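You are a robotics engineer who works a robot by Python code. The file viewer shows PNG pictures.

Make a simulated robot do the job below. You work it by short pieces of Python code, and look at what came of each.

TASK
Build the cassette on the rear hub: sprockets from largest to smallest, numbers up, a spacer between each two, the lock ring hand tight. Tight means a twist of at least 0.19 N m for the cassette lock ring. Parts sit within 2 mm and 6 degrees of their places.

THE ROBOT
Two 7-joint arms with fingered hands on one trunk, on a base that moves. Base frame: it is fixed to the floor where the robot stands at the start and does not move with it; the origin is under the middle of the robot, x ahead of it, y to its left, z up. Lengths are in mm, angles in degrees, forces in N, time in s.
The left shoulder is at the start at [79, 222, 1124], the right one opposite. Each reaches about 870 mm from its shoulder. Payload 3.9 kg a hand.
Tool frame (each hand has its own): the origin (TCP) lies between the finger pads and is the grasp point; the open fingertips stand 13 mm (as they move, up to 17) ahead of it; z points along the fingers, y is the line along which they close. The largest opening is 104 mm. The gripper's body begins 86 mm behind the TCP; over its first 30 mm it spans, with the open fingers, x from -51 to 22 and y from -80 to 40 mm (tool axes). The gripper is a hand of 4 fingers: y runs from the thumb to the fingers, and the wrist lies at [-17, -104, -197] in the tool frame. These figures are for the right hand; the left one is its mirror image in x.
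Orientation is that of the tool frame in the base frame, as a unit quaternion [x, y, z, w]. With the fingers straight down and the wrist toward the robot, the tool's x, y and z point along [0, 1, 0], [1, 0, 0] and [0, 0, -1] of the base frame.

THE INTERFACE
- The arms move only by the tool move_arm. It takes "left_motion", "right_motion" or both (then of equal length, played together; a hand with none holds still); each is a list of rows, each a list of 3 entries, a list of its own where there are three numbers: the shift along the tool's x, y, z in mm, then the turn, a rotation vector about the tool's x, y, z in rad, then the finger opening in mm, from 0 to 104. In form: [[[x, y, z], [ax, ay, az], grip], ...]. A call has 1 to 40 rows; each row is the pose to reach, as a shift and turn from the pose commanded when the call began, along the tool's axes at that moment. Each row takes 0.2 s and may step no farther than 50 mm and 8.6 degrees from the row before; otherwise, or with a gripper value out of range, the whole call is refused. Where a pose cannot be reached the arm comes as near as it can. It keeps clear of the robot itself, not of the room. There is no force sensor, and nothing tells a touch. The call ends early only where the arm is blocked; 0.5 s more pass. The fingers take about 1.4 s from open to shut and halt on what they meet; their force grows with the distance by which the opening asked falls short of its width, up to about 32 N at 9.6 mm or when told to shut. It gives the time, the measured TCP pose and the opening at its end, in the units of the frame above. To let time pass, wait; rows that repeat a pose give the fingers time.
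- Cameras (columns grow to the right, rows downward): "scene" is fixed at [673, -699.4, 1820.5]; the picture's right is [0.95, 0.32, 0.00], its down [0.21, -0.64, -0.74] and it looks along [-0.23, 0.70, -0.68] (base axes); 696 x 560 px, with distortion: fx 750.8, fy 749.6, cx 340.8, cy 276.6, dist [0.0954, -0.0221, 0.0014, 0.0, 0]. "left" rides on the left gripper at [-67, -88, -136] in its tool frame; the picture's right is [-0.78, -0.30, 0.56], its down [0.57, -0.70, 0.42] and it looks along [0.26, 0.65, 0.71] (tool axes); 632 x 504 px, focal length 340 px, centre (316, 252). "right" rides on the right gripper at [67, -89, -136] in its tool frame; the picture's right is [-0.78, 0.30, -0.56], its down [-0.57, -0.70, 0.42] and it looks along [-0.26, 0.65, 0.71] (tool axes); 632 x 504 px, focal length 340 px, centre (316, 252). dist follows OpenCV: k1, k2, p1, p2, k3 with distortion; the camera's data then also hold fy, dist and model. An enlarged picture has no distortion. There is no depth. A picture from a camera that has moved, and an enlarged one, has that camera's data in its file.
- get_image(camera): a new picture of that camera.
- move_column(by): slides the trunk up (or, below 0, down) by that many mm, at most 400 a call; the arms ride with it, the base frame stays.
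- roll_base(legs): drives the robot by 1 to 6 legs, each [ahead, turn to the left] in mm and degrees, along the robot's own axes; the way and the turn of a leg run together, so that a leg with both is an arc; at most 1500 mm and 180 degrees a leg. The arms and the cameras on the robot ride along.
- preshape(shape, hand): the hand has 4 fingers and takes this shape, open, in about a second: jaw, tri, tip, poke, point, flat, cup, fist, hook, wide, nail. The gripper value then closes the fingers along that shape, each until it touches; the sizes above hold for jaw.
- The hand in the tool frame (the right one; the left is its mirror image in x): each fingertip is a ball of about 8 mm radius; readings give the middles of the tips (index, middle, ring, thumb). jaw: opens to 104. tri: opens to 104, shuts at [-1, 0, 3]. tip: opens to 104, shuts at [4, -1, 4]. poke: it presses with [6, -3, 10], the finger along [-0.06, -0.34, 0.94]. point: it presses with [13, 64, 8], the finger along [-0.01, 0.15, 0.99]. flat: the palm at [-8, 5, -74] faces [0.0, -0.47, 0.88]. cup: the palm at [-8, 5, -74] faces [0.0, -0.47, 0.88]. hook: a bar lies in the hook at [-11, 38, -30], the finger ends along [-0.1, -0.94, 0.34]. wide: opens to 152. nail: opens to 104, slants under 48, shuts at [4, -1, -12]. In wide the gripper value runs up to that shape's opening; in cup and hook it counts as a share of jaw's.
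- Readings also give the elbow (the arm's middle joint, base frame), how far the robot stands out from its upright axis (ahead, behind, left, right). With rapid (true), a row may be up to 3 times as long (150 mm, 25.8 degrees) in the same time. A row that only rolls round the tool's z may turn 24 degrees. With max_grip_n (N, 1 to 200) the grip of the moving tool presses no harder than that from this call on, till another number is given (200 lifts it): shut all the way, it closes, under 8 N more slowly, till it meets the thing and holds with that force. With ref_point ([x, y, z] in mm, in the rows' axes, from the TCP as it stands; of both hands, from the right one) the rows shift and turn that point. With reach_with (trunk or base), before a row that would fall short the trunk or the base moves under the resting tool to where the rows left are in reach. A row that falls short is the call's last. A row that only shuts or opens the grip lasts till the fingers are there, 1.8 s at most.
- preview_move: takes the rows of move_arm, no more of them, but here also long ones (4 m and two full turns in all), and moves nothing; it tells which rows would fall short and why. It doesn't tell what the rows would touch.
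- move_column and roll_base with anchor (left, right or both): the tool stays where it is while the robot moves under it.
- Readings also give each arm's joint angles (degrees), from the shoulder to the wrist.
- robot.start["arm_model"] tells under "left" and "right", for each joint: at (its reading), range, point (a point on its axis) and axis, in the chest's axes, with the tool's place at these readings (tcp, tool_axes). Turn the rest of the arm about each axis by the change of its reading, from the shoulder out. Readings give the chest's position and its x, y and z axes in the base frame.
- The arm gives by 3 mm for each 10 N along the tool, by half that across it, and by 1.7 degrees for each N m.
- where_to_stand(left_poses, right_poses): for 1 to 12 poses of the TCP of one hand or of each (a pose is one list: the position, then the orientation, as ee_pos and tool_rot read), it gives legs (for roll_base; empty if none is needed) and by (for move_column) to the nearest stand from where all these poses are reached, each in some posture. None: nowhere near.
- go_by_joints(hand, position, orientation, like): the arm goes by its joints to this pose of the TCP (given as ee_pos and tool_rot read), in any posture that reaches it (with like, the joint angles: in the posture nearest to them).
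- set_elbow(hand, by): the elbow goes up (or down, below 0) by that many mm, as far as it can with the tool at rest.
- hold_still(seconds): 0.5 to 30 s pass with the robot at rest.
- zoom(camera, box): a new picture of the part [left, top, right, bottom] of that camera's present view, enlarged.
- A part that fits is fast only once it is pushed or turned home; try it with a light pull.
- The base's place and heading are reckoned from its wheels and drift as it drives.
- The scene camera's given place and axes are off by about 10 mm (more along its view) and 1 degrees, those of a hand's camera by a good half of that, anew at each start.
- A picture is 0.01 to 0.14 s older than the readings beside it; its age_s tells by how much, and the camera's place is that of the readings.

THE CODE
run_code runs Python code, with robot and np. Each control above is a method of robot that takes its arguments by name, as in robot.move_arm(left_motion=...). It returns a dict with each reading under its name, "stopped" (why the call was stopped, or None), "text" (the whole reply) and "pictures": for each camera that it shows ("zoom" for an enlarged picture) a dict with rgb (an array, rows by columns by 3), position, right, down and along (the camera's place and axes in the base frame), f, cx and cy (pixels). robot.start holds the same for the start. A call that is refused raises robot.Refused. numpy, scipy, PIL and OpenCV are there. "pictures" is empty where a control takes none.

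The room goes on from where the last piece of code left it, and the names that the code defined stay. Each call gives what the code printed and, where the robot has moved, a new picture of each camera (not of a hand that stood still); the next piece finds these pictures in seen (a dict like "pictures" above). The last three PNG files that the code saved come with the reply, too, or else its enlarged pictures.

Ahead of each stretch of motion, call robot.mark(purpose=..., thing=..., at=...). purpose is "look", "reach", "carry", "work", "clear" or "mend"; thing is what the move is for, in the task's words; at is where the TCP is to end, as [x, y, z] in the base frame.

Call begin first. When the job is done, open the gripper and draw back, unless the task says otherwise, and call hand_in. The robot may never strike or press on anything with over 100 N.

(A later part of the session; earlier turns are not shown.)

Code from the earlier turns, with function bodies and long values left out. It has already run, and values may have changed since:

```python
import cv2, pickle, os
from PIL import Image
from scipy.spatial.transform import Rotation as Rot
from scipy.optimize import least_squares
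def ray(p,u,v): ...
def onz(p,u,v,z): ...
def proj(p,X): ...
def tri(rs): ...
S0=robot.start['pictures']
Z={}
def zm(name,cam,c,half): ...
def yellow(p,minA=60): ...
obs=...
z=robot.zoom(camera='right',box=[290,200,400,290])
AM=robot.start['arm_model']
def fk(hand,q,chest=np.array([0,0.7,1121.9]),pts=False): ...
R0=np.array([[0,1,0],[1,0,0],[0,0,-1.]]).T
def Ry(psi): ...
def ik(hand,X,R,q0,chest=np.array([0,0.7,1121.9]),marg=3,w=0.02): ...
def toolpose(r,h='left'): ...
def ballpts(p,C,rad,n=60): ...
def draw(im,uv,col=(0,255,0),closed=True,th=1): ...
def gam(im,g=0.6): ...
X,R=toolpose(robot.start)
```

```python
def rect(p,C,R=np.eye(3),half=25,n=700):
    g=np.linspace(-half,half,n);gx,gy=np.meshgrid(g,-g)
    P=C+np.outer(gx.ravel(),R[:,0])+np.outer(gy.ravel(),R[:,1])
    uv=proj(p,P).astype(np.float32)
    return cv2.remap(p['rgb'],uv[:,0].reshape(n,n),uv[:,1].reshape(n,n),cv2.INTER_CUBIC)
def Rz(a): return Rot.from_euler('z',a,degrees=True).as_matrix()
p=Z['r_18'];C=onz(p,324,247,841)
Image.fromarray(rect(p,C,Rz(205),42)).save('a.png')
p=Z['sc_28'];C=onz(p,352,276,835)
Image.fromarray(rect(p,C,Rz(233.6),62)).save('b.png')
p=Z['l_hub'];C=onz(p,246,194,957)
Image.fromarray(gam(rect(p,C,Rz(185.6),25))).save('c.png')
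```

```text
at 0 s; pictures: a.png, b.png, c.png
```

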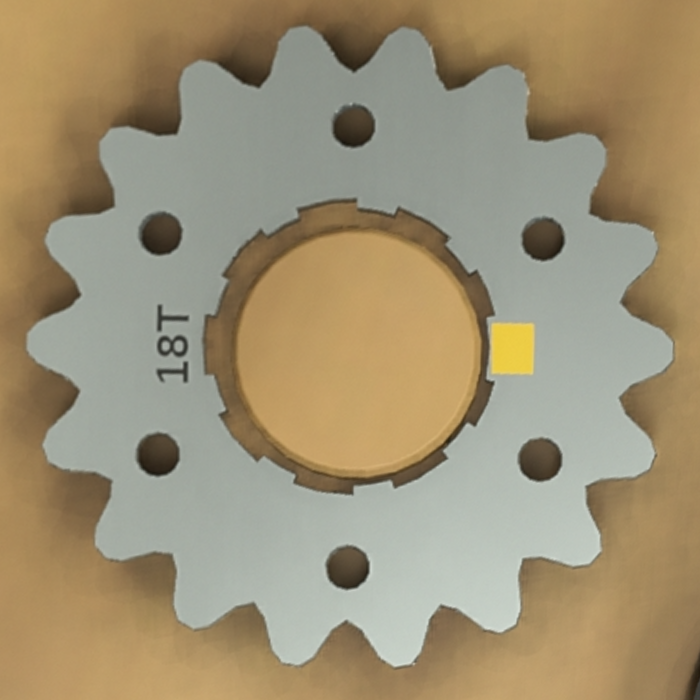

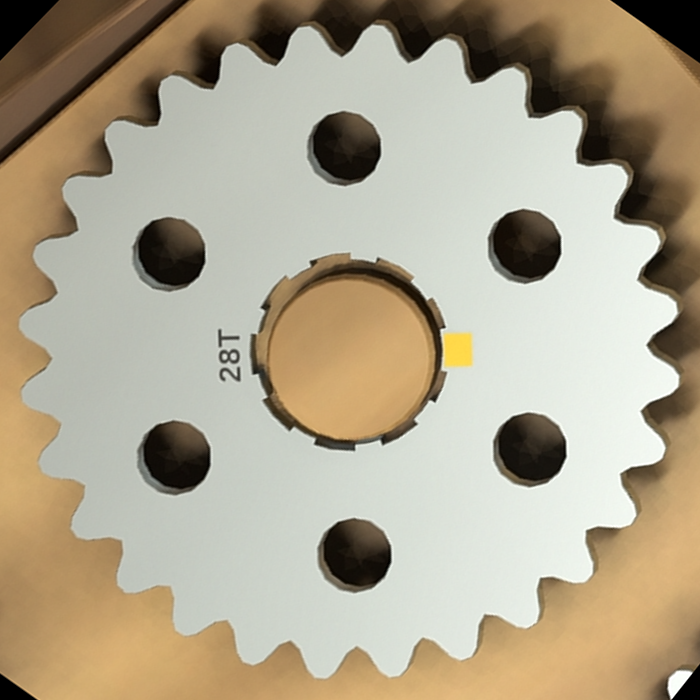

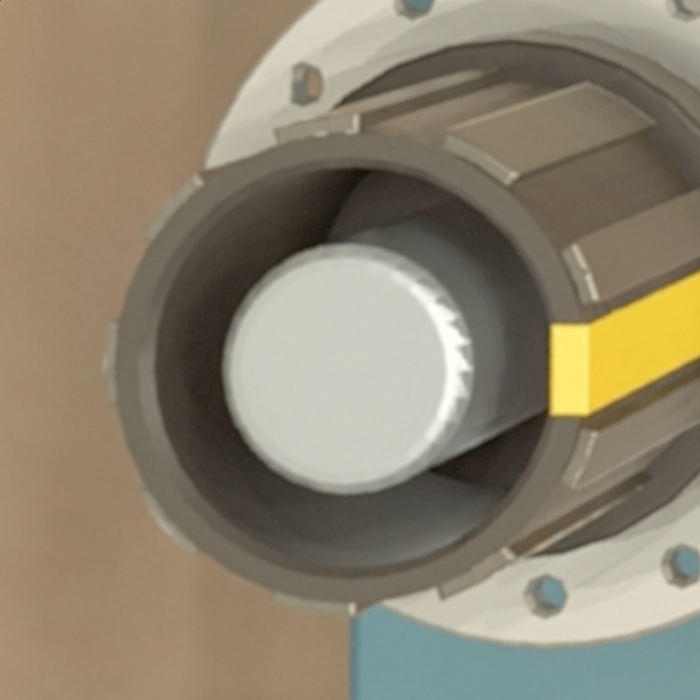

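```python
from scipy.ndimage import map_coordinates, gaussian_filter
import matplotlib; matplotlib.use('Agg'); import matplotlib.pyplot as plt
def polar(p,C,R,r0,r1,nt=1440,dr=0.04):
    th=np.linspace(0,2*np.pi,nt,endpoint=False);r=np.arange(r0,r1,dr)
    T,RR=np.meshgrid(th,r)
    P=C+np.outer((RR*np.cos(T)).ravel(),R[:,0])+np.outer((RR*np.sin(T)).ravel(),R[:,1])
    uv=proj(p,P).astype(np.float32)
    return cv2.remap(p['rgb'],uv[:,0].reshape(T.shape),uv[:,1].reshape(T.shape),cv2.INTER_LINEAR),th,r
def outline(p,C,R,r0,r1,outer=True):
    im,th,r=polar(p,C,R,r0,r1)
    s=im[...,0].astype(float)-im[...,2]*1.0
    s=gaussian_filter(s,1)
    v=im.astype(float).sum(2)
    if not outer: s=s[::-1];r=r[::-1];v=v[::-1]
    ref=np.median(s[:10],0); m=(s-ref>18)|(v<0.72*np.median(v[:10],0))
    return th,r[np.argmax(m,0)]
fig,ax=plt.subplots(4,1,figsize=(12,11))
p=Z['r_18'];C=onz(p,324,247,843);R=Rz(204.3)
th,r=outline(p,C,R,31,41);ax[0].plot(np.degrees(th),r,'.',ms=2)
th,r=outline(p,C,R,15,19,False);ax[1].plot(np.degrees(th),r,'.',ms=2)
p=Z['r_28'];C=onz(p,333.5,246,843);R=Rz(234.5)
th,r=outline(p,C,R,50,61);ax[2].plot(np.degrees(th),r,'.',ms=2)
p=Z['l_14'];C=onz(p,310,252,843);R=Rz(346.4)
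th,r=outline(p,C,R,23,33);ax[3].plot(np.degrees(th),r,'.',ms=2)
for a in ax:a.grid();a.set_xticks(range(0,361,20))
plt.tight_layout();plt.savefig('a.png',dpi=90)
```

```text
Traceback (most recent call last):
  File "code15", line 3, in <module>
    import matplotlib; matplotlib.use('Agg'); import matplotlib.pyplot as plt
    ^^^^^^^^^^^^^^^^^
ModuleNotFoundError: No module named 'matplotlib'
at 0 s; pictures: none, as the robot has not moved
```

```python
from scipy.ndimage import map_coordinates, gaussian_filter
def polar(p,C,R,r0,r1,nt=1440,dr=0.04):
    th=np.linspace(0,2*np.pi,nt,endpoint=False);r=np.arange(r0,r1,dr)
    T,RR=np.meshgrid(th,r)
    P=C+np.outer((RR*np.cos(T)).ravel(),R[:,0])+np.outer((RR*np.sin(T)).ravel(),R[:,1])
    uv=proj(p,P).astype(np.float32)
    return cv2.remap(p['rgb'],uv[:,0].reshape(T.shape),uv[:,1].reshape(T.shape),cv2.INTER_LINEAR),th,r
def polarplot(p,C,R,r0,r1,dr=0.04):
    im,th,r=polar(p,C,R,r0,r1,dr=dr);im=np.ascontiguousarray(im[::-1])
    for rr in range(int(np.ceil(r0)),int(r1)+1):
        y=int(round((r[-1]-rr)/dr))
        for x in range(0,1440,40): cv2.line(im,(x,y),(x+3,y),(255,0,0),1)
        cv2.putText(im,str(rr),(5,y+4),0,0.4,(0,255,0),1)
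    for a in range(0,360,20): cv2.putText(im,'|'+str(a),(a*4-2,12),0,0.4,(0,0,255),1)
    return im
ims=[]
p=Z['r_18'];C=onz(p,324,247,843);R=Rz(204.3)
ims.append(polarplot(p,C,R,31,40));ims.append(polarplot(p,C,R,15,23))
p=Z['r_28'];C=onz(p,333.5,246,843);R=Rz(234.5)
ims.append(polarplot(p,C,R,51,60))
p=Z['l_14'];C=onz(p,310,252,843);R=Rz(346.4)
ims.append(polarplot(p,C,R,23,32))
Image.fromarray(np.vstack(ims)).save('a.png')
```

```text
at 0 s; pictures: a.png
```

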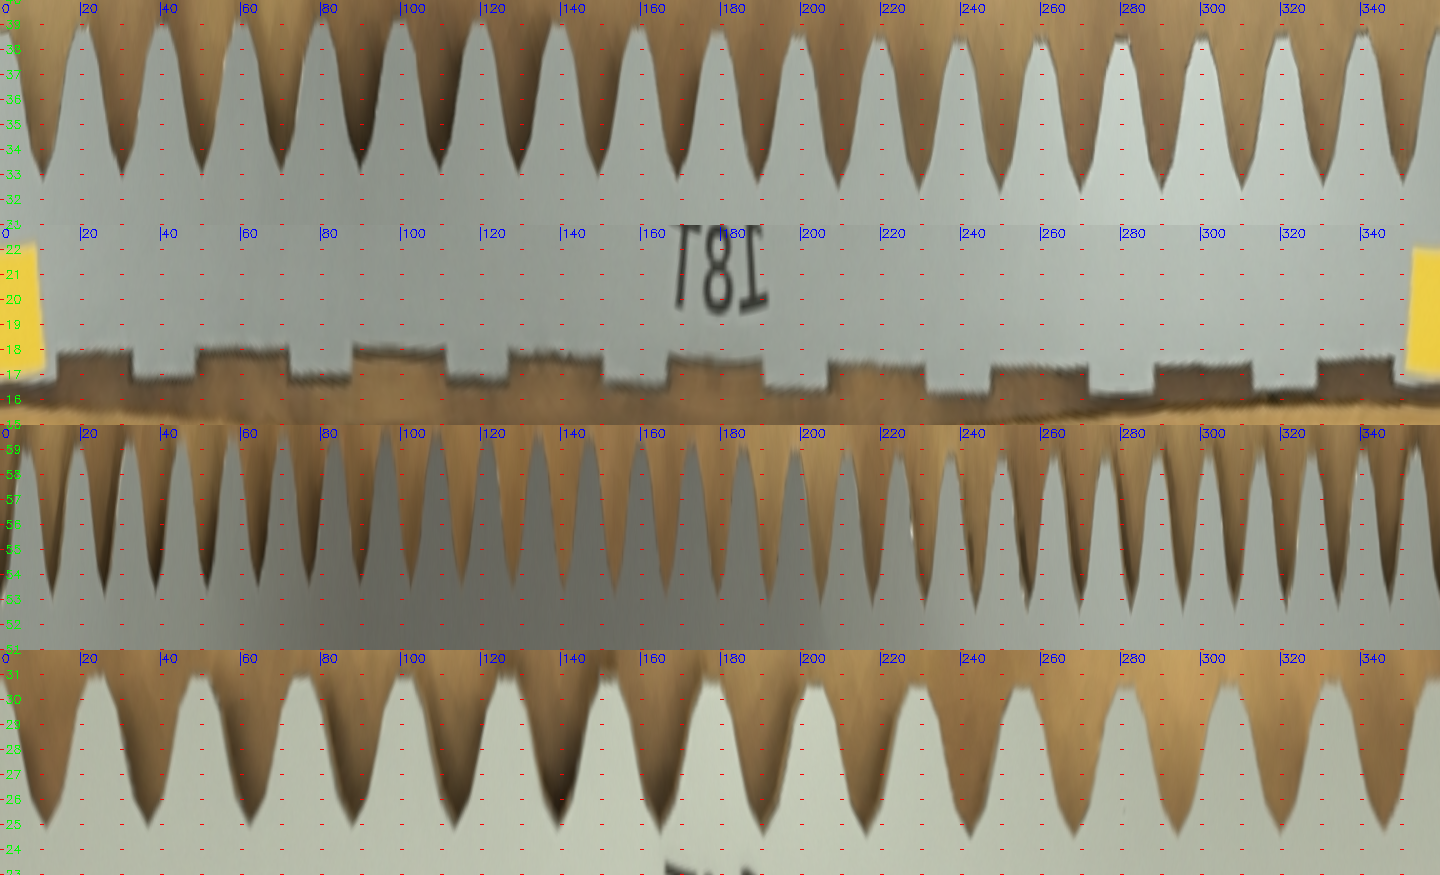

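```python
TU=np.array([0,0.075,0.17,0.26,0.36,0.5]);TD=np.array([2.2,2.2,1.0,-0.95,-2.75,-3.95])
PH={28:6.3,24:0,21:0,18:0,16:0,14:-1.5}
HO={28:(36.2,6.5),24:(31.8,4.8),21:(29,3.6),18:(26.3,2.6)}
def seg(a,b,n,lo=0.2,hi=0.8):
    a=np.array(a,float);b=np.array(b,float);t=np.linspace(lo,hi,n) if n>1 else np.array([.5])
    d=(b-a)/np.linalg.norm(b-a)
    return [(a+(b-a)*s,np.array([d[1],-d[0]])) for s in t]
def pol(r,a): return np.array([r*np.cos(np.radians(a)),r*np.sin(np.radians(a))])
def smodel(N,ph=None):
    # points, outward normals (away from metal), kind
    ph=PH[N] if ph is None else ph
    Rp=12.7/2/np.sin(np.pi/N);out=[];pa=360/N
    us=np.r_[-TU[:0:-1],TU[1:]];ds=np.r_[TD[:0:-1],TD[1:]]
    for k in range(N):
        V=[pol(Rp+d,ph+(k+u)*pa) for u,d in zip(us,ds)]
        for a,b in zip(V[:-1],V[1:]): out+=[(p,n,0) for p,n in seg(a,b,1)]
    edges=[13]+[x for k in range(1,9) for x in (40*k-8,40*k+8)]+[347]
    for i in range(len(edges)):
        a=edges[i];b=edges[i+1] if i+1<len(edges) else 373
        r=17.7 if i%2==0 else 16.6
        for t in np.linspace(a+3,b-3,5): out.append((pol(r,t),-pol(1,t),1))
        out.append((pol(17.15,a),pol(1,a+90)*(1 if i%2==0 else -1),1))
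    for a,b in [((16.9,-3),(22,-3)),((22,-3),(22,3)),((22,3),(16.9,3))]: out+=[(p,n,2) for p,n in seg(a,b,5)]
    P=np.array([o[0] for o in out]);Nn=np.array([o[1] for o in out]);K=np.array([o[2] for o in out])
    return np.c_[P,np.zeros(len(P))],np.c_[Nn,np.zeros(len(P))],K
def find_edges(p,P,Nw,Tw,win,sig=1.0,minG=5):
    # P world points, Nw outward normals, Tw tangents; returns measured uv, image normals, strength, ok
    if '_s' not in p: p['_s']=gaussian_filter(p['rgb'].astype(np.float32),(sig,sig,0))
    im=p['_s'];H,W=im.shape[:2]
    uv=proj(p,P);t=proj(p,P+0.1*Tw)-uv;t/=np.linalg.norm(t,axis=1)[:,None];n=np.c_[t[:,1],-t[:,0]]
    n*=np.sign(((proj(p,P+0.1*Nw)-uv)*n).sum(1))[:,None]
    s=np.arange(-win-1,win+1.01,0.5)
    prof=0
    for o in(-1,0,1):
        Q=(uv[:,None,:]+s[None,:,None]*n[:,None,:]+o*t[:,None,:]).astype(np.float32)
        prof=prof+cv2.remap(im,Q[...,0],Q[...,1],cv2.INTER_LINEAR,borderMode=cv2.BORDER_REPLICATE)/3
    g=np.linalg.norm(prof[:,2:]-prof[:,:-2],axis=2);ss=s[1:-1]
    gw=g*np.exp(-0.5*(ss/(win*1.0))**2)
    pk=np.zeros_like(g,bool);pk[:,1:-1]=(g[:,1:-1]>=g[:,2:])&(g[:,1:-1]>=g[:,:-2])
    i=np.clip(np.argmax(gw*pk,1),1,len(ss)-2);r=np.arange(len(P))
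    a,b,c=g[r,i-1],g[r,i],g[r,i+1];d=np.clip(0.5*(a-c)/np.minimum(a-2*b+c,-1e-6),-1,1)*0.5
    off=ss[i]+d
    ok=(b>minG)&pk[r,i]&(uv[:,0]>3)&(uv[:,0]<W-4)&(uv[:,1]>3)&(uv[:,1]<H-4)
    return uv+off[:,None]*n,n,b,ok
def vis(p,P,Nw,K,thr=0.05):
    v=p['position']-P;v/=np.linalg.norm(v,axis=1)[:,None]
    return ((v*Nw).sum(1)<thr)|(K==2)
def pose_apply(C,R,x): return C+x[:3],Rot.from_rotvec(x[3:6]).as_matrix()@R
def fitmodel(ps,M,C,R,free=(0,1,2,3,4,5),wins=(12,8,5,3,2.5),masks=None,prior=None):
    P0,N0,K=M[:3];T0=M[3] if len(M)>3 else np.cross([0,0,1],N0)
    free=list(free);Ci,Ri=C.copy(),R.copy()
    for w in wins:
        D=[]
        for j,p in enumerate(ps):
            P=C+P0@R.T;Nw=N0@R.T
            m,n,g,ok=find_edges(p,P,Nw,T0@R.T,w);ok&=vis(p,P,Nw,K)
            if masks is not None and masks[j] is not None: ok&=masks[j](P0,m)
            D.append((p,P0[ok],m[ok],n[ok]))
        def f(y):
            x=np.zeros(6);x[free]=y;c,r=pose_apply(C,R,x)
            e=[((proj(p,c+Q@r.T)-m)*n).sum(1) for p,Q,m,n in D if len(Q)]
            if prior is not None: e.append(np.r_[c-Ci,np.degrees(Rot.from_matrix(r@Ri.T).as_rotvec())]/np.array(prior))
            return np.concatenate(e)
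        s=least_squares(f,np.zeros(len(free)),loss='cauchy',f_scale=max(0.7,w/4),x_scale=np.array([1,1,1,.02,.02,.02])[free])
        x=np.zeros(6);x[free]=s.x;C,R=pose_apply(C,R,x)
    e=s.fun
    return C,R,dict(n=len(e),inl=int((abs(e)<1.5).sum()),med=round(float(np.median(abs(e))),2),D=D)
def overlay(p,M,C,R,im=None,col=(0,255,0),g=0.8):
    im=gam(p['rgb'],g) if im is None else im
    for u in proj(p,C+M[0]@R.T):
        if np.all(np.abs(u)<5000): cv2.circle(im,(int(u[0]*16),int(u[1]*16)),14,col,-1,cv2.LINE_AA,4)
    return im
def yaw(R): return np.degrees(np.arctan2(R[1,0],R[0,0]))%360
def tilt(R): return np.degrees(R[:2,2])
# tooth phase from the polar picture
cen={'sc_28':(352,276),'sc_24':(351,278),'sc_21':(349,278),'sc_18':(349,281),'sc_16':(347,270),'sc_14':(349,282),'r_28':(333.5,246),'r_18':(324,247),'r_21':(224,248),'r_16':(321,251),'l_24':(305,251),'l_14':(310,252)}
ym={n:(u,v) for o in obs.values() for n,u,v in o if n in cen and not (n=='sc_hub')}
F={}
for n,c in cen.items():
    N=int(n[-2:]);p=Z[n];z=835 if n[0]=='s' else 844
    C=onz(p,*c,z);Y=onz(p,*ym[n],z);R=Rz(np.degrees(np.arctan2(*(Y-C)[1::-1])))
    M=smodel(N);k=M[2]>0
    C,R,_=fitmodel([p],[m[k] for m in M],C,R,free=(0,1,5),wins=(6,4,3))
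    Rp=12.7/2/np.sin(np.pi/N);im,th,r=polar(p,C,R,Rp-2,Rp+1)
    s=(im[...,0].astype(float)-im[...,2]).mean(0)/(im.astype(float).sum(2).mean(0)+20)
    ph=np.degrees(np.angle(-(s*np.exp(1j*N*th)).sum()))/N
    F[n]=(C,R);print(n,C,round(yaw(R),2),'phase',round(ph,2),'pitch',round(360/N,2),_['inl'],_['n'])
```

```text
sc_28 [615.92  24.46 835.  ] 234.95 phase -6.39 pitch 12.86 72 72
sc_24 [604.48 254.28 835.  ] 149.94 phase 7.49 pitch 15.0 72 72
sc_21 [511.74 143.86 835.  ] 294.94 phase -4.18 pitch 17.14 71 71
sc_18 [497.61   8.61 835.  ] 205.21 phase -0.2 pitch 20.0 71 71
sc_16 [624.37 145.33 835.  ] 104.47 phase -10.85 pitch 22.5 72 72
sc_14 [486.12 255.56 835.  ] 345.33 phase -0.27 pitch 25.71 68 69
r_28 [608.9   22.28 844.  ] 234.34 phase 6.36 pitch 12.86 70 70
r_18 [489.62   8.43 844.  ] 204.26 phase -0.03 pitch 20.0 72 72
r_21 [504.91 144.15 844.  ] 294.3 phase -4.29 pitch 17.14 71 71
r_16 [618.33 143.64 844.  ] 103.9 phase -10.96 pitch 22.5 69 70
l_24 [598.86 253.54 844.  ] 149.46 phase -7.47 pitch 15.0 71 71
l_14 [479.52 256.43 844.  ] 344.57 phase 0.02 pitch 25.71 72 72
at 0 s; pictures: none, as the robot has not moved
```

```python
PH={N:((90+180/N)%(360/N)) for N in (28,24,21,18,16,14)}
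SM={N:smodel(N) for N in PH};FD={}
for n in cen:
    N=int(n[-2:]);p=Z[n];C,R=F[n]
    C,R,i=fitmodel([p],SM[N],C,R,free=(0,1,2,5),wins=(6,4,3,2.5));F[n]=(C,R);FD[n]=i['D'][0]
    print(n,C,round(yaw(R),2),i['inl'],i['n'],i['med'])
# residuals by model class in mm
for n in ['r_18','r_21','r_28','l_14','l_24','r_16']:
    N=int(n[-2:]);p,Q,m,nn=FD[n];C,R=F[n]
    e=-((proj(p,C+Q@R.T)-m)*nn).sum(1)/p['f']*((C-p['position'])@p['along'])
    r=np.linalg.norm(Q,axis=1);Rp=12.7/2/np.sin(np.pi/N)
    key=np.where(r>23,np.round(r-Rp,0),np.round(r,1)+100)
    print(n,{float(k):round(float(np.median(e[key==k])),2) for k in np.unique(key) if (key==k).sum()>3})
Image.fromarray(overlay(Z['r_21'],SM[21],*F['r_21'])).save('a.png');Image.fromarray(overlay(Z['sc_28'],SM[28],*F['sc_28'])).save('b.png')
```

```text
sc_28 [615.62  29.24 828.34] 234.94 205 209 0.43
sc_24 [604.13 260.57 828.36] 149.86 170 175 0.42
sc_21 [510.58 150.36 827.22] 294.99 172 174 0.31
sc_18 [496.18  14.66 826.39] 204.95 157 157 0.3
sc_16 [624.12 151.14 828.09] 104.82 147 148 0.34
sc_14 [484.45 264.7  825.4 ] 345.04 124 127 0.31
r_28 [608.74  22.29 844.43] 234.28 222 222 0.17
r_18 [489.67   8.37 843.67] 204.25 179 179 0.22
r_21 [505.04 144.24 843.39] 294.31 168 168 0.22
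r_16 [617.95 143.48 844.96] 104.17 151 151 0.24
l_24 [598.35 253.75 845.13] 149.48 195 196 0.28
l_14 [479.6  256.38 843.72] 344.57 147 147 0.18
r_18 {-3.0: 0.04, -2.0: 0.04, 0.0: 0.12, 2.0: -0.08, 116.6: -0.03, 117.2: -0.04, 117.7: 0.0}
r_21 {-3.0: 0.03, -2.0: 0.02, 0.0: 0.12, 2.0: -0.08, 116.6: -0.02, 117.2: -0.02, 117.7: 0.0}
r_28 {-3.0: 0.01, -2.0: -0.01, 0.0: 0.11, 2.0: -0.04, 116.6: -0.01, 117.2: -0.05, 117.7: -0.03}
l_14 {-3.0: 0.03, -2.0: 0.01, 0.0: 0.12, 2.0: -0.05, 116.6: -0.03, 117.2: -0.03, 117.7: 0.01}
l_24 {-3.0: 0.01, -2.0: 0.04, 0.0: 0.14, 2.0: -0.08, 116.6: -0.06, 117.2: -0.04, 117.7: 0.0}
r_16 {-3.0: 0.0, -2.0: 0.02, 0.0: 0.09, 2.0: -0.04, 116.6: -0.05, 117.2: -0.04, 117.7: -0.0}
at 0 s; pictures: a.png, b.png
```

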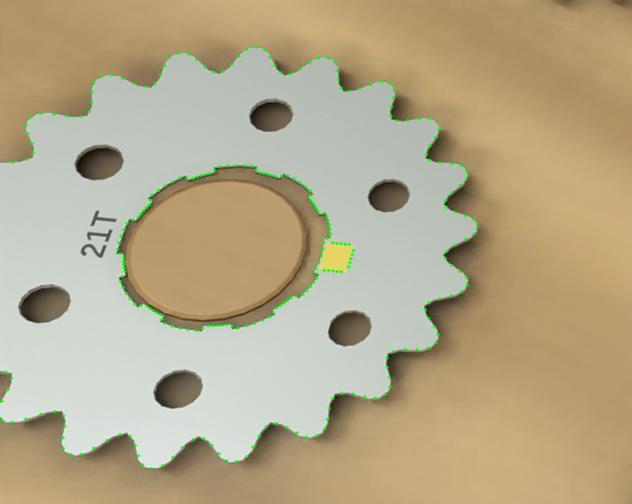

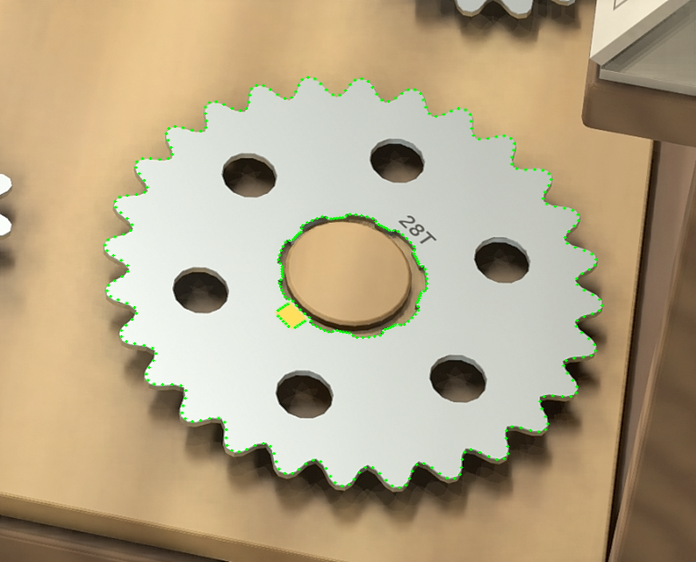

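```python
TD=np.array([2.15,2.15,1.08,-0.72,-2.72,-3.92]);SM={N:smodel(N) for N in PH}
CAL={'scene':np.zeros(6),'left':np.zeros(6),'right':np.zeros(6)}
def corr(p,cam,cal=None,dp=None,piv=None):
    x=CAL[cam] if cal is None else cal
    Rc=np.c_[p['right'],p['down'],p['along']]
    U,_,Vt=np.linalg.svd(Rc);Rc=U@Vt
    pos=p['position']+Rc@x[:3];Rn=Rc@Rot.from_rotvec(np.radians(x[3:6])).as_matrix()
    if dp is not None:
        Rd=Rot.from_rotvec(np.radians(dp[3:6])).as_matrix();pos=piv+Rd@(pos-piv)+dp[:3];Rn=Rd@Rn
    q=dict(p);q.update(position=pos,right=Rn[:,0],down=Rn[:,1],along=Rn[:,2]);return q
camof=lambda n:{'s':'scene','l':'left','r':'right'}[n[0]]
EO=[]  # edge observations: (picture, cam, poseid, object, Q, m, n)
for n in cen:
    N=int(n[-2:]);C,R,i=fitmodel([Z[n]],SM[N],*F[n],free=(0,1,2,5),wins=(3,2.5));F[n]=(C,R);p,Q,m,nn=i['D'][0]
    EO.append((Z[n],camof(n),None if n[0]=='s' else camof(n)+'0',N,Q,m,nn))
POSE={'left0':toolpose(robot.start,'left'),'right0':toolpose(robot.start,'right')}
lt=np.array(robot.start['left_fingertips']);rt=np.array(robot.start['right_fingertips'])
# point observations of fingertips: (picture, cam, campose, handpose, tool point, uv, sigma px)
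TO=[(Z['sc_ltips'],'scene',None,'left0',lt[3],(78,346),6),(Z['sc_ltips'],'scene',None,'left0',lt[0],(517,442),6),
    (Z['sc_14'],'scene',None,'right0',rt[0],(476,312),8),
    (Z['l_tips'],'left','left0','left0',lt[1],(279,327),12),(Z['l_tips'],'left','left0','left0',lt[2],(440,197),12),
    (Z['r_shelf'],'right','right0','right0',rt[1],(430,309),12),(Z['r_shelf'],'right','right0','right0',rt[2],(277,185),12)]
PO=[('axle',Z['sc_hub'],'scene',None,(359,210),1.5),('axle',Z['l_hub'],'left','left0',(238,198),2),
    ('corner',Z['sc_16'],'scene',None,(451,421),2),('corner',Z['r_shelf'],'right','right0',(276,311),2)]
OBJ={N:np.r_[F[n][0][:2],0,yaw(F[n][1])] for N,n in {28:'r_28',24:'l_24',21:'r_21',18:'r_18',16:'r_16',14:'l_14'}.items()}
PT={'axle':np.array([502,406,965.]),'corner':np.array([655,-50,1035.])}
DP={};ZS=[844.]
def BA(psig=(0.5,0.5,0.5,0.12,0.12,0.12),sub=3,verbose=True):
    poses=list(POSE);objs=list(OBJ);pts=list(PT)
    x0=np.r_[CAL['scene'],CAL['left'],CAL['right'],np.concatenate([DP.get(k,np.zeros(6)) for k in poses]),np.concatenate([OBJ[k] for k in objs]),np.concatenate([PT[k] for k in pts]),ZS]
    def un(x):
        cal=dict(zip(['scene','left','right'],x[:18].reshape(3,6)));i=18
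        dp=dict(zip(poses,x[i:i+6*len(poses)].reshape(-1,6)));i+=6*len(poses)
        ob=dict(zip(objs,x[i:i+4*len(objs)].reshape(-1,4)));i+=4*len(objs)
        pt=dict(zip(pts,x[i:i+3*len(pts)].reshape(-1,3)))
        return cal,dp,ob,pt,x[-1]
    def f(x,parts=False):
        cal,dp,ob,pt,zs=un(x);E=[];G=[]
        cc=lambda p,cam,k: corr(p,cam,cal[cam],dp[k] if k else None,POSE[k][0] if k else None)
        for p,cam,k,o,Q,m,n in EO:
            v=ob[o];C=np.r_[v[:2],v[2]+(zs if isinstance(o,int) else 0)]
            e=((proj(cc(p,cam,k),C+Q[::sub]@Rz(v[3]).T)-m[::sub])*n[::sub]).sum(1)/0.7
            E.append(e/np.sqrt(np.sqrt(1+e*e/2)))
        for p,cam,k,hk,t,uv,s in TO:
            X,R=POSE[hk];W=X+dp[hk][:3]+Rot.from_rotvec(np.radians(dp[hk][3:])).as_matrix()@R@t
            G.append((proj(cc(p,cam,k),W)[0]-uv)/s)
        for nm,p,cam,k,uv,s in PO: G.append((proj(cc(p,cam,k),pt[nm])[0]-uv)/s)
        Pr=[cal['scene']/[7,7,12,.7,.7,.7],cal['left']/[3,3,4,.4,.4,.4],cal['right']/[3,3,4,.4,.4,.4]]+[dp[k]/psig for k in poses]+[[ob[o][2]/0.1] for o in objs if isinstance(o,int)]
        if parts: return E,G
        return np.concatenate(E+G+Pr)
    s=least_squares(f,x0,x_scale='jac',max_nfev=25)
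    cal,dp,ob,pt,zs=un(s.x);CAL.update(cal);DP.update(dp);OBJ.update(ob);PT.update(pt);ZS[0]=zs
    sd=un(np.sqrt(np.diag(np.linalg.pinv(s.jac.T@s.jac))))
    if verbose:
        for k in cal: print(k,cal[k],'sd',sd[0][k])
        for k in dp: print(k,dp[k])
        for k in ob: print(k,ob[k],'sd',sd[2][k])
        for k in pt: print(k,pt[k])
        print('zs',zs,sd[4]);E,G=f(s.x,True);print([round(float(np.sqrt((e**2).mean())),2) for e in E]);print(np.array(G).ravel())
BA()
```

```text
scene [ -9.15 -15.8  -17.37   0.27  -0.07   0.85] sd [2.67 1.26 1.1  0.04 0.12 0.11]
left [-12.54   8.33  -4.45   0.33   0.63  -0.4 ] sd [1.01 0.97 1.08 0.16 0.16 0.17]
right [  4.97  -0.36 -12.8   -0.07  -0.11   0.28] sd [1.05 0.86 1.03 0.15 0.14 0.15]
left0 [-0.3  -1.52  1.51 -0.18  0.05 -0.29]
right0 [ 0.35  1.5  -1.59  0.05  0.12  0.16]
28 [601.69  25.27  -0.07 234.2 ] sd [0.96 0.85 0.08 0.16]
24 [592.33 256.89   0.02 149.19] sd [0.82 0.86 0.09 0.16]
21 [497.84 147.37   0.1  294.23] sd [0.83 0.85 0.08 0.16]
18 [482.31  11.44  -0.03 204.2 ] sd [0.98 0.85 0.08 0.16]
16 [611.42 146.74   0.08 104.08] sd [0.83 0.86 0.08 0.17]
14 [473.02 260.79  -0.11 344.21] sd [0.82 0.87 0.09 0.17]
axle [496.3  411.98 979.4 ]
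corner [ 648.45  -47.   1040.79]
zs 853.7598871589972 0.870199163026147
[0.35, 0.56, 0.33, 0.25, 0.48, 0.31, 0.37, 0.38, 0.36, 0.63, 0.91, 0.39]
[  2.73   7.94   3.59   8.15  10.48 -10.74   7.4   -3.44 -20.97  15.79  -6.8   -1.34  19.42  17.29  -0.7    0.35  -0.51  -0.3   -1.14   0.72   0.03  -1.28]
at 0 s; pictures: none, as the robot has not moved
```

```python
import time
t=time.time()
for i in range(3): BA(verbose=(i==2))
print(time.time()-t)
```

```text
scene [ -9.15 -15.8  -17.37   0.27  -0.07   0.85] sd [2.67 1.26 1.1  0.04 0.12 0.11]
left [-12.54   8.33  -4.45   0.33   0.63  -0.4 ] sd [1.01 0.97 1.08 0.16 0.16 0.17]
right [  4.97  -0.36 -12.8   -0.07  -0.11   0.28] sd [1.05 0.86 1.03 0.15 0.14 0.15]
left0 [-0.3  -1.52  1.51 -0.18  0.05 -0.29]
right0 [ 0.35  1.5  -1.59  0.05  0.12  0.16]
28 [601.69  25.27  -0.07 234.2 ] sd [0.96 0.85 0.08 0.16]
24 [592.33 256.89   0.02 149.19] sd [0.82 0.86 0.09 0.16]
21 [497.84 147.37   0.1  294.23] sd [0.83 0.85 0.08 0.16]
18 [482.31  11.44  -0.03 204.2 ] sd [0.98 0.85 0.08 0.16]
16 [611.42 146.74   0.08 104.08] sd [0.83 0.86 0.08 0.17]
14 [473.02 260.79  -0.11 344.21] sd [0.82 0.87 0.09 0.17]
axle [496.3  411.98 979.4 ]
corner [ 648.45  -47.   1040.79]
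zs 853.759867617628 0.8701984882393972
[0.35, 0.56, 0.33, 0.25, 0.48, 0.31, 0.37, 0.38, 0.36, 0.63, 0.91, 0.39]
[  2.73   7.94   3.59   8.15  10.48 -10.74   7.4   -3.44 -20.97  15.79  -6.8   -1.34  19.42  17.29  -0.7    0.35  -0.51  -0.3   -1.14   0.72   0.03  -1.28]
0.5365514755249023
at 0 s; pictures: none, as the robot has not moved
```

```python
TO_all=TO;PO_all=PO
TO=TO_all[3:];BA()
X,R=POSE['left0']
for p,cam,k,hk,t,uv,s in TO_all[:3]:
    X,R=POSE[hk];print(proj(corr(p,cam),X+R@t),uv)
```

```text
scene [-22.92 -29.29 -23.99   0.33  -0.43   0.45] sd [3.1  1.75 1.24 0.04 0.14 0.13]
left [-10.95  11.53 -34.81  -0.26   0.17  -0.24] sd [1.2  1.08 2.07 0.17 0.16 0.18]
right [  7.67   7.02 -35.98  -0.04  -0.36  -0.24] sd [1.16 1.04 1.89 0.16 0.15 0.17]
left0 [-0.04 -1.16 -0.2  -0.11  0.03 -0.15]
right0 [0.17 1.13 0.07 0.08 0.03 0.17]
28 [581.03  25.2   -0.06 234.74] sd [1.55 0.93 0.08 0.19]
24 [569.49 256.89   0.   149.71] sd [1.58 0.94 0.09 0.19]
21 [476.08 146.4    0.07 294.76] sd [1.52 0.97 0.08 0.19]
18 [461.84  10.25  -0.06 204.74] sd [1.56 0.98 0.08 0.19]
16 [589.58 146.77   0.08 104.62] sd [1.52 0.93 0.08 0.2 ]
14 [450.23 259.53  -0.03 344.73] sd [1.57 1.   0.09 0.2 ]
axle [472.54 409.52 996.72]
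corner [ 628.68  -46.45 1056.59]
zs 869.645049402588 1.4270949363481331
[0.32, 0.55, 0.3, 0.25, 0.44, 0.31, 0.38, 0.32, 0.36, 0.5, 0.55, 0.28]
[  9.03  -6.38 -17.51  11.89  -9.23  -5.77  15.74  12.28   0.08  -0.04   0.06   0.04  -0.09   0.05   0.    -0.1 ]
[[185.47 459.52]] (78, 346)
[[628.98 558.97]] (517, 442)
[[652.46 300.18]] (476, 312)
at 0 s; pictures: none, as the robot has not moved
```

```python
TO=[(Z['sc_ltips'],'scene',None,'left0',lt[3],(78,346),6),(Z['sc_ltips'],'scene',None,'left0',lt[0],(517,442),6),
    (Z['sc_14'],'scene',None,'right0',rt[0],(476,312),8),
    (Z['l_tips'],'left','left0','left0',lt[1],(279,327),12),(Z['l_tips'],'left','left0','left0',lt[0],(440,197),12),
    (Z['r_shelf'],'right','right0','right0',rt[1],(430,309),12),(Z['r_shelf'],'right','right0','right0',rt[0],(277,185),12)]
BA()
```

```text
scene [  1.9  -10.74 -11.04   0.18  -0.29   0.62] sd [2.69 1.25 1.05 0.04 0.12 0.11]
left [-3.9   2.17  1.79 -0.12  0.07  0.19] sd [0.93 0.91 1.05 0.16 0.16 0.17]
right [-2.55 -4.15 -3.07  0.13 -0.28 -0.16] sd [0.98 0.82 1.03 0.15 0.14 0.16]
left0 [-0.21  0.95  1.05 -0.01 -0.    0.  ]
right0 [ 0.21 -0.97 -1.11 -0.02  0.08 -0.05]
28 [608.48  28.28   0.01 234.52] sd [0.95 0.81 0.08 0.16]
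24 [597.87 259.63   0.01 149.44] sd [0.82 0.82 0.09 0.16]
21 [503.96 149.82  -0.01 294.55] sd [0.83 0.8  0.08 0.16]
18 [489.18  13.82  -0.02 204.51] sd [0.97 0.81 0.08 0.16]
16 [617.52 149.79   0.01 104.42] sd [0.83 0.82 0.08 0.17]
14 [478.62 262.67   0.   344.5 ] sd [0.82 0.82 0.09 0.17]
axle [501.53 411.76 972.03]
corner [ 655.63  -43.26 1031.7 ]
zs 844.4789169337256 0.858070693663941
[0.39, 0.53, 0.32, 0.27, 0.44, 0.34, 0.36, 0.34, 0.37, 0.52, 0.52, 0.36]
[  0.17   2.4    1.26   2.54   5.97 -13.47   2.08  -0.08   1.06  -0.    -0.25   2.07   0.06   3.07  -0.2    0.1   -0.15  -0.08  -0.76   0.48   0.02  -0.86]
at 0 s; pictures: none, as the robot has not moved
```

```python
TO[2]=(Z['sc_14'],'scene',None,'right0',rt[2],(476,312),8)
BA()
```

```text
scene [  0.29  -3.2  -10.27   0.29  -0.21   0.66] sd [2.61 1.23 1.04 0.04 0.12 0.11]
left [-2.31  1.95  4.74 -0.07  0.22  0.15] sd [0.92 0.9  1.05 0.16 0.15 0.17]
right [-1.76 -1.66  2.72 -0.11 -0.29 -0.14] sd [0.96 0.81 1.01 0.15 0.14 0.15]
left0 [-0.08 -0.04 -0.09 -0.01  0.02 -0.03]
right0 [ 0.08  0.04  0.07 -0.    0.02  0.01]
28 [609.39  25.01  -0.02 234.45] sd [0.93 0.8  0.08 0.15]
24 [599.06 256.63   0.01 149.38] sd [0.82 0.82 0.09 0.16]
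21 [505.06 146.77   0.02 294.46] sd [0.82 0.79 0.08 0.16]
18 [490.11  10.7   -0.05 204.44] sd [0.95 0.8  0.08 0.16]
16 [618.56 146.54   0.05 104.34] sd [0.82 0.81 0.08 0.16]
14 [479.82 259.85  -0.01 344.42] sd [0.82 0.81 0.09 0.17]
axle [502.97 409.2  967.81]
corner [ 656.66  -46.67 1027.4 ]
zs 840.359558980831 0.8489707848097713
[0.34, 0.54, 0.3, 0.25, 0.43, 0.31, 0.38, 0.32, 0.37, 0.48, 0.51, 0.31]
[-0.18 -0.05  0.92  0.01 -0.17  0.39  0.2   0.19 -0.69  0.12 -0.21 -0.34 -0.25  0.34  0.04 -0.02  0.03  0.02 -0.02  0.01  0.   -0.02]
at 0 s; pictures: none, as the robot has not moved
```

```python
def cz(n):
    cam=camof(n);k=None if cam=='scene' else cam+'0'
    return corr(Z[n],cam,None,DP[k] if k else None,POSE[k][0] if k else None)
def circ(r,z=0,n=72,sgn=1,kind=0):
    t=np.linspace(0,2*np.pi,n,endpoint=False);u=np.c_[np.cos(t),np.sin(t),0*t]
    return u*r+[0,0,z],u*sgn,np.full(n,kind)
def cat(*Ms): return [np.concatenate([m[i] for m in Ms]) for i in range(3)]
# board edge height
for z in (824,828,832):
    a=onz(cz('sc_lock'),184,376,z);b=onz(cz('sc_lock'),690,484,z)
    c=onz(cz('r_lock'),630,70,z);d=onz(cz('r_lock'),454,500,z)
    u=(b-a)/np.linalg.norm(b-a);print(z,np.cross(u,c-a)[2],np.cross(u,d-a)[2],a,b)
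Z['sc_lock2']=robot.zoom(camera='scene',box=[300,385,360,455])['pictures']['zoom']
Z['sc_hub2']=robot.zoom(camera='scene',box=[415,205,475,265])['pictures']['zoom']
Image.fromarray(gam(Z['sc_lock2']['rgb'])).save('a.png');Image.fromarray(gam(Z['sc_hub2']['rgb'])).save('b.png');Image.fromarray(gam(Z['r_s1']['rgb'])).save('c.png')
```

```text
824 -5.06886585325355 -6.461490093445152 [385.35 -59.29 824.  ] [509.22 -51.49 824.  ]
828 -1.2794635228375046 -2.6597739342303592 [386.5  -61.86 828.  ] [509.88 -54.09 828.  ]
832 2.509938807578438 1.1419422249844555 [387.65 -64.42 832.  ] [510.54 -56.69 832.  ]
at 0 s; pictures: a.png, b.png, c.png
```

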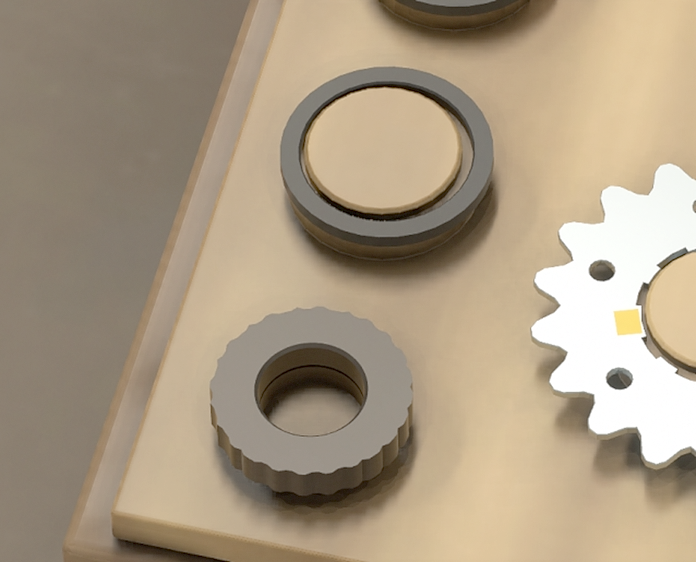

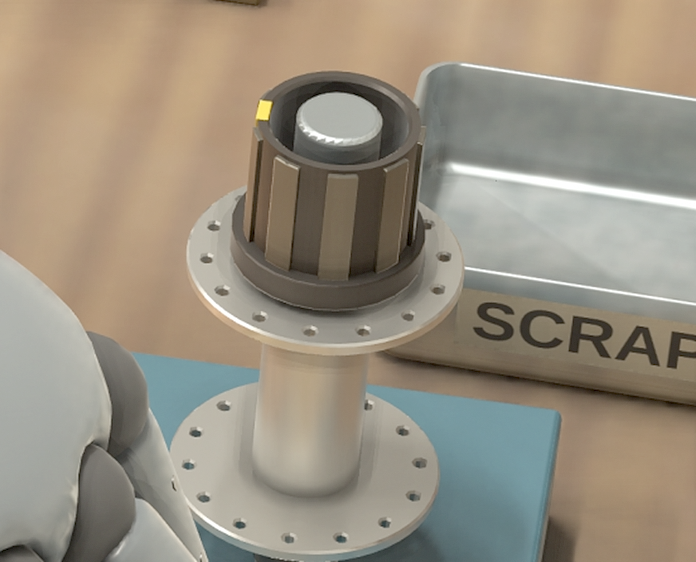

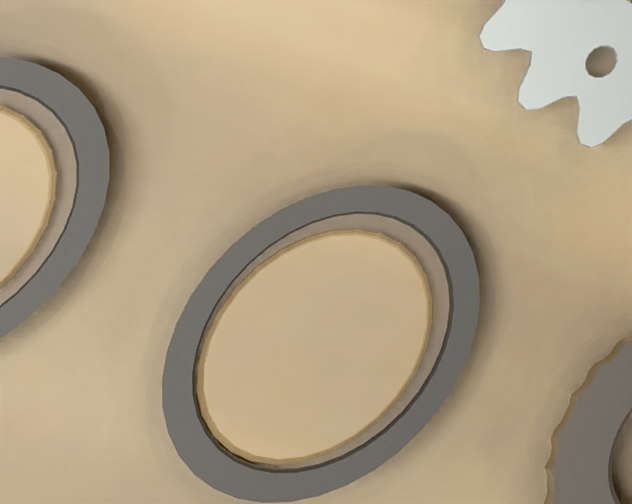

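```python
def fitcirc(ps,C,r,sgn=1,kind=0,free=(0,1,2,3),wins=(10,6,4,3),ang=None):
    x=np.r_[C,r].astype(float);free=list(free)
    for w in wins:
        D=[]
        for j,p in enumerate(ps):
            P0,N0,K=circ(1,0,120,sgn,kind);P=x[:3]+P0*x[3]
            m,n,g,ok=find_edges(p,P,N0,np.cross([0,0,1],N0),w,minG=2.5);ok&=vis(p,P,N0,K)
            if ang is not None and ang[j] is not None:
                a=np.degrees(np.arctan2(P0[:,1],P0[:,0]));ok&=((a-ang[j][0])%360)<((ang[j][1]-ang[j][0])%360)
            D.append((p,P0[ok],m[ok],n[ok]))
        def f(y):
            v=x.copy();v[free]=y
            return np.concatenate([((proj(p,v[:3]+Q*v[3])-m)*n).sum(1) for p,Q,m,n in D if len(Q)])
        s=least_squares(f,x[free],loss='cauchy',f_scale=max(.7,w/4));x[free]=s.x
    return x,(len(s.fun),int((abs(s.fun)<1.2).sum()))
def dcirc(im,p,x,col=(0,255,0)): draw(im,proj(p,circ(x[3])[0]+x[:3]),col)
a,b=cz('sc_lock2'),cz('r_s1')
C,_=tri([ray(a,387,151),ray(b,322,340)]);print(C,_)
so,i=fitcirc([a,b],C,21.3,1,2);print('spacer outer',so,i)
si,i=fitcirc([a,b],so[:3],17.7,-1,2,wins=(5,3));print('spacer inner',si,i)
ia,ib=gam(a['rgb']),gam(b['rgb'])
for x in(so,si): dcirc(ia,a,x);dcirc(ib,b,x)
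b2=cz('r_lock');C,_=tri([ray(a,311,389),ray(b2,323,452)]);print(C,_)
li,i=fitcirc([a,b2],C,11,-1,2);print('lock inner',li,i)
lo,i=fitcirc([a,b2],li[:3],19.8,1,0);print('lock outer',lo,i)
for x in(li,lo): dcirc(ia,a,x)
Image.fromarray(ia).save('a.png')
a,b=cz('sc_hub2'),cz('l_hub');ia,ib=gam(a['rgb']),gam(b['rgb'])
C,_=tri([ray(a,338,118),ray(b,244,192)]);print(C,_)
hi,i=fitcirc([a,b],C,13.7,-1,2,wins=(6,4,3));print('hub inner',hi,i)
ho,i=fitcirc([a,b],hi[:3],16.1,1,0,wins=(5,3));print('hub outer',ho,i)
fl,i=fitcirc([a,b],hi[:3]-[0,0,39],28,1,0,wins=(20,10,5,3));print('flange',fl,i)
for x in(hi,ho,fl): dcirc(ia,a,x);dcirc(ib,b,x)
Image.fromarray(ia).save('b.png');Image.fromarray(ib).save('c.png')
```

```text
[413.26  28.26 840.74] [0.21904727883583255, 0.2190472788357299]
spacer outer [413.53  27.82 841.59  21.78] (233, 227)
spacer inner [413.66  27.88 840.85  17.38] (230, 183)
[418.01 -33.11 842.44] [0.2428472378217568, 0.24284723782168272]
lock inner [418.19 -33.09 842.4   11.2 ] (206, 206)
lock outer [418.24 -32.92 841.67  19.99] (104, 70)
[503.09 407.7  968.31] [0.03273401024533407, 0.03273401024514068]
hub inner [503.11 409.15 966.1   13.74] (233, 216)
hub outer [503.11 409.11 966.81  16.16] (132, 120)
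flange [503.05 409.1  931.84  27.56] (101, 89)
at 0 s; pictures: a.png, b.png, c.png
```

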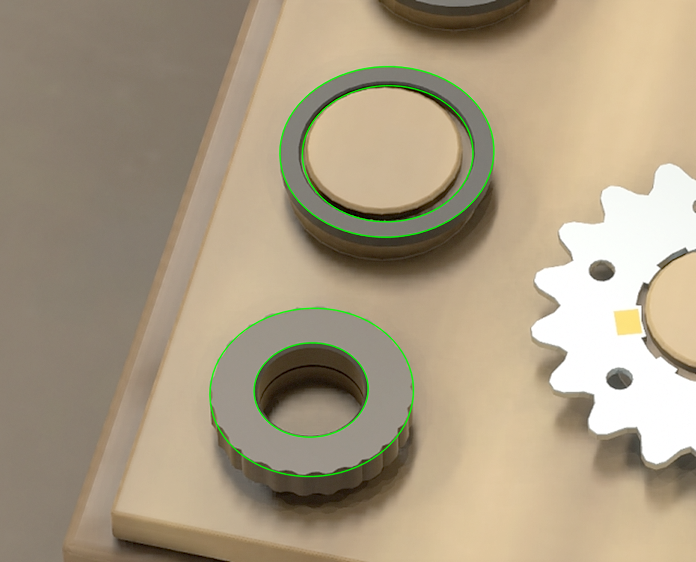

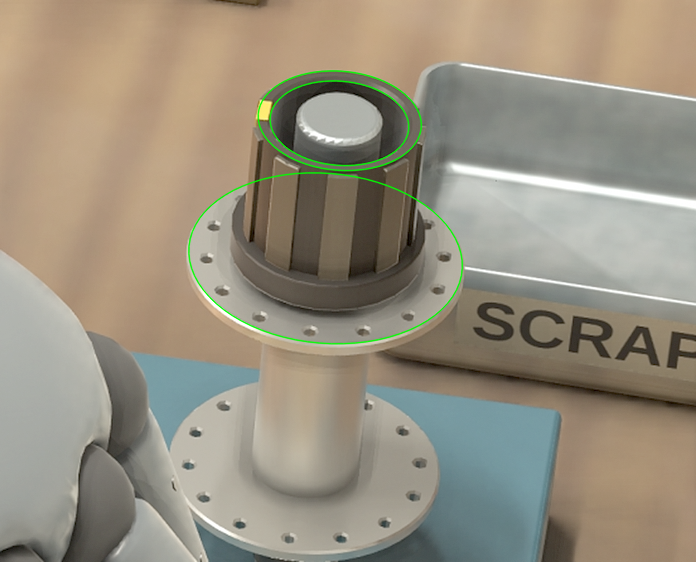

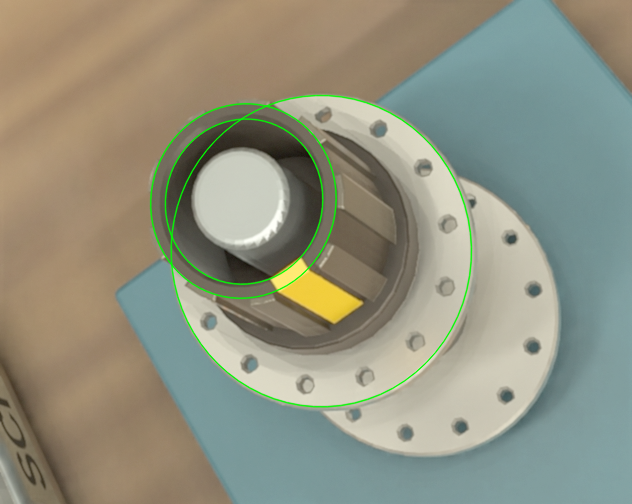

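```python
HUB=np.array([503.1,409.1,966.5])
def unwrap(p,C,r,a0,a1,z0,z1,sa=6,sz=12):
    A,Zz=np.meshgrid(np.arange(a0,a1,1/sa),np.arange(z1,z0,-1/sz))
    P=np.c_[C[0]+r*np.cos(np.radians(A.ravel())),C[1]+r*np.sin(np.radians(A.ravel())),Zz.ravel()]
    uv=proj(p,P).astype(np.float32)
    im=gam(cv2.remap(p['rgb'],uv[:,0].reshape(A.shape),uv[:,1].reshape(A.shape),cv2.INTER_CUBIC),0.6)
    for a in range(int(np.ceil(a0/10))*10,int(a1),10):
        x=int((a-a0)*sa);cv2.line(im,(x,0),(x,8),(255,0,0));cv2.putText(im,str(a),(x-12,22),0,0.4,(255,0,0))
    for z in range(int(np.ceil(z0/2))*2,int(z1),2):
        y=int((z1-z)*sz);cv2.putText(im,str(z),(0,y+4),0,0.35,(0,255,0))
        for x in range(30,im.shape[1],60): cv2.line(im,(x,y),(x+3,y),(0,255,0))
    return im
a,b=cz('sc_hub2'),cz('l_hub')
Image.fromarray(np.vstack([unwrap(b,HUB,17.3,130,290,930,970),unwrap(a,HUB,17.3,200,360,930,970)])).save('a.png')
Image.fromarray(unwrap(b,HUB,16.15,130,290,930,970)).save('b.png')
```

```text
at 0 s; pictures: a.png, b.png
```

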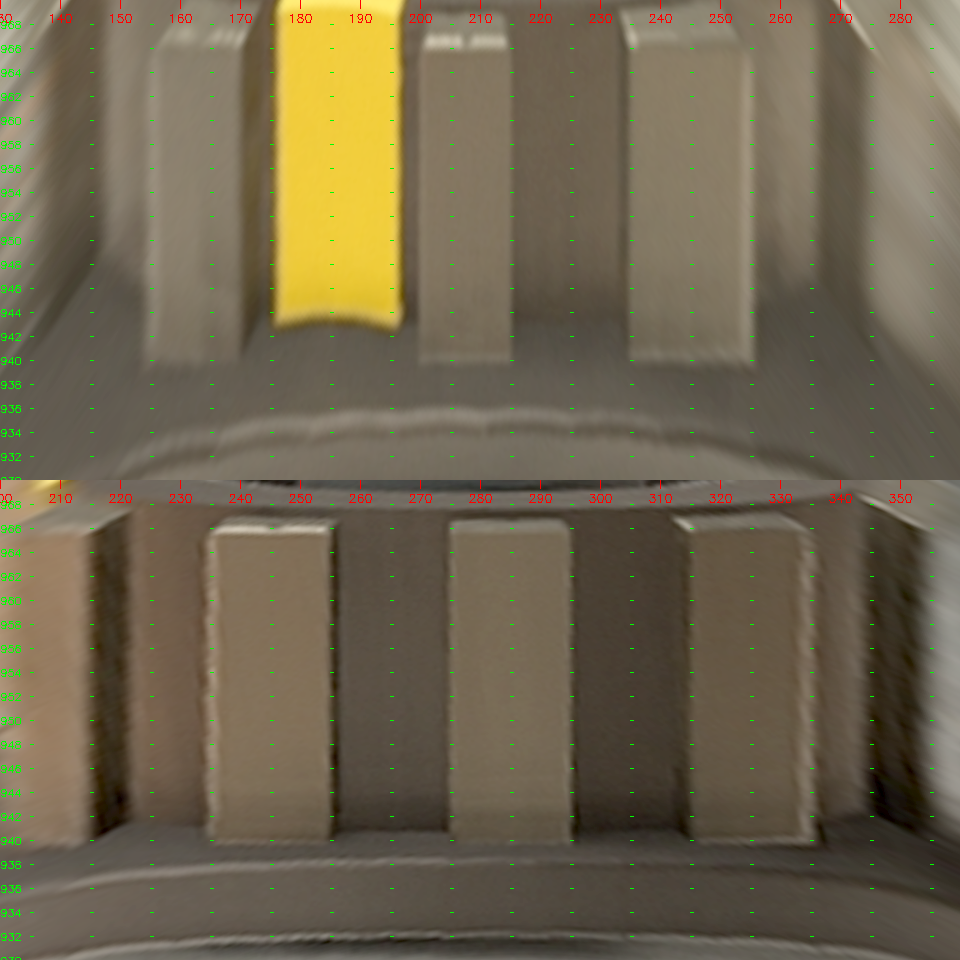

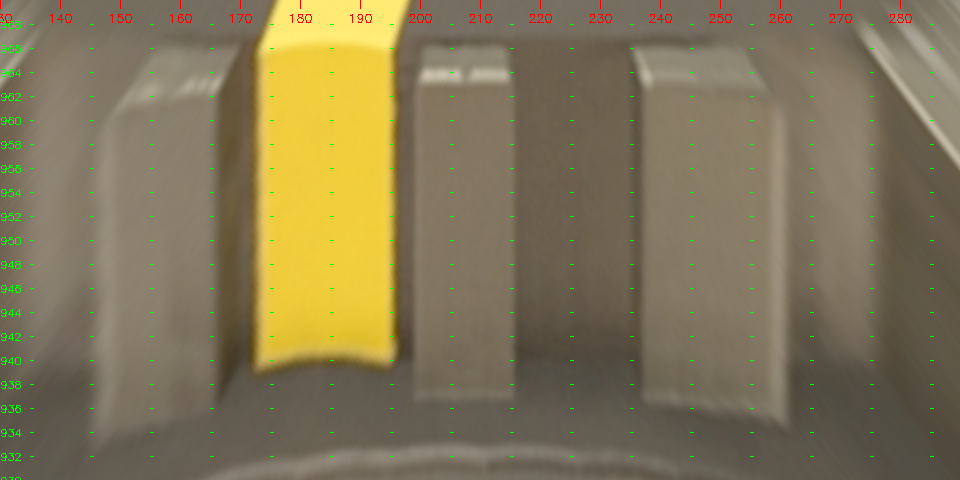

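```python
KEY=185.1
q0=np.array(AM['left']['at']);rg=np.array(AM['left']['range'])
def scan(X,dz,psis,hand='left'):
    ch=np.array([0,0.7,1121.9+dz]);out={}
    for seq in ([p for p in psis if p>=0],[p for p in psis if p<=0][::-1]):
        q=np.array(AM[hand]['at'])
        for psi in seq:
            q,e=ik(hand,np.array(X,float),Ry(psi),q,ch,marg=5);out[psi]=(q,e,fk(hand,q,ch,True)[2][3])
    return out
for dz in (0,100,200):
    for nm,X in [('hub',[503,409,985]),('hublow',[503,409,945]),('14',[480,260,843]),('28',[609,25,843]),('16',[618,146,843]),('lock',[418,-33,843])]:
        o=scan(X,dz,list(range(-130,100,10)));ok=[p for p in sorted(o) if o[p][1]<1]
        print(dz,nm,ok[0] if ok else None,ok[-1] if ok else None,len(ok))
o=scan([503,409,975],0,list(range(-130,100,20))+[0])
for p in sorted(o): print(p,o[p][0].round(0),round(o[p][1],1),o[p][2].round(0))
```

```text
0 hub -130 90 23
0 hublow -130 90 23
0 14 -130 80 22
0 28 -130 60 20
0 16 -130 80 22
0 lock -130 30 17
100 hub -130 90 23
100 hublow -130 90 23
100 14 -130 90 23
100 28 -130 90 23
100 16 -130 90 23
100 lock -130 50 19
200 hub -130 90 23
200 hublow -130 90 23
200 14 -130 90 23
200 28 -100 80 19
200 16 -100 90 20
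200 lock -130 70 21
-130 [  71.   82.  -64.   78.  132. -110. -111.] 0.0 [ 232.  469. 1178.]
-110 [  43.   77.  -22.   82.  121. -110.  -87.] 0.0 [ 208.  484. 1109.]
-90 [  28.   66.    4.   90.  107. -110.  -66.] 0.0 [ 194.  477. 1043.]
-70 [  21.   55.   18.   99.   92. -109.  -48.] 0.0 [184. 459. 992.]
-50 [  14.   55.   21.  108.   85. -100.  -30.] 0.0 [156. 462. 978.]
-30 [  8.  54.  22. 117.  74. -94. -11.] 0.0 [133. 463. 968.]
-10 [  5.  54.  20. 123.  61. -92.   9.] 0.0 [119. 463. 964.]
0 [  4.  54.  18. 126.  54. -92.  20.] 0.0 [117. 463. 964.]
10 [  4.  55.  15. 127.  48. -94.  31.] 0.0 [117. 465. 967.]
30 [   8.   56.    8.  128.   36. -102.   51.] 0.0 [133. 463. 968.]
50 [  13.   63.   -2.  127.   35. -110.   75.] 0.0 [ 149.  477. 1001.]
70 [  26.   83.  -21.  126.   53. -110.  108.] 0.0 [ 160.  501. 1102.]
90 [  61.   91.  -60.  122.   70. -110.  132.] 0.0 [ 187.  490. 1177.]
at 0 s; pictures: none, as the robot has not moved
```

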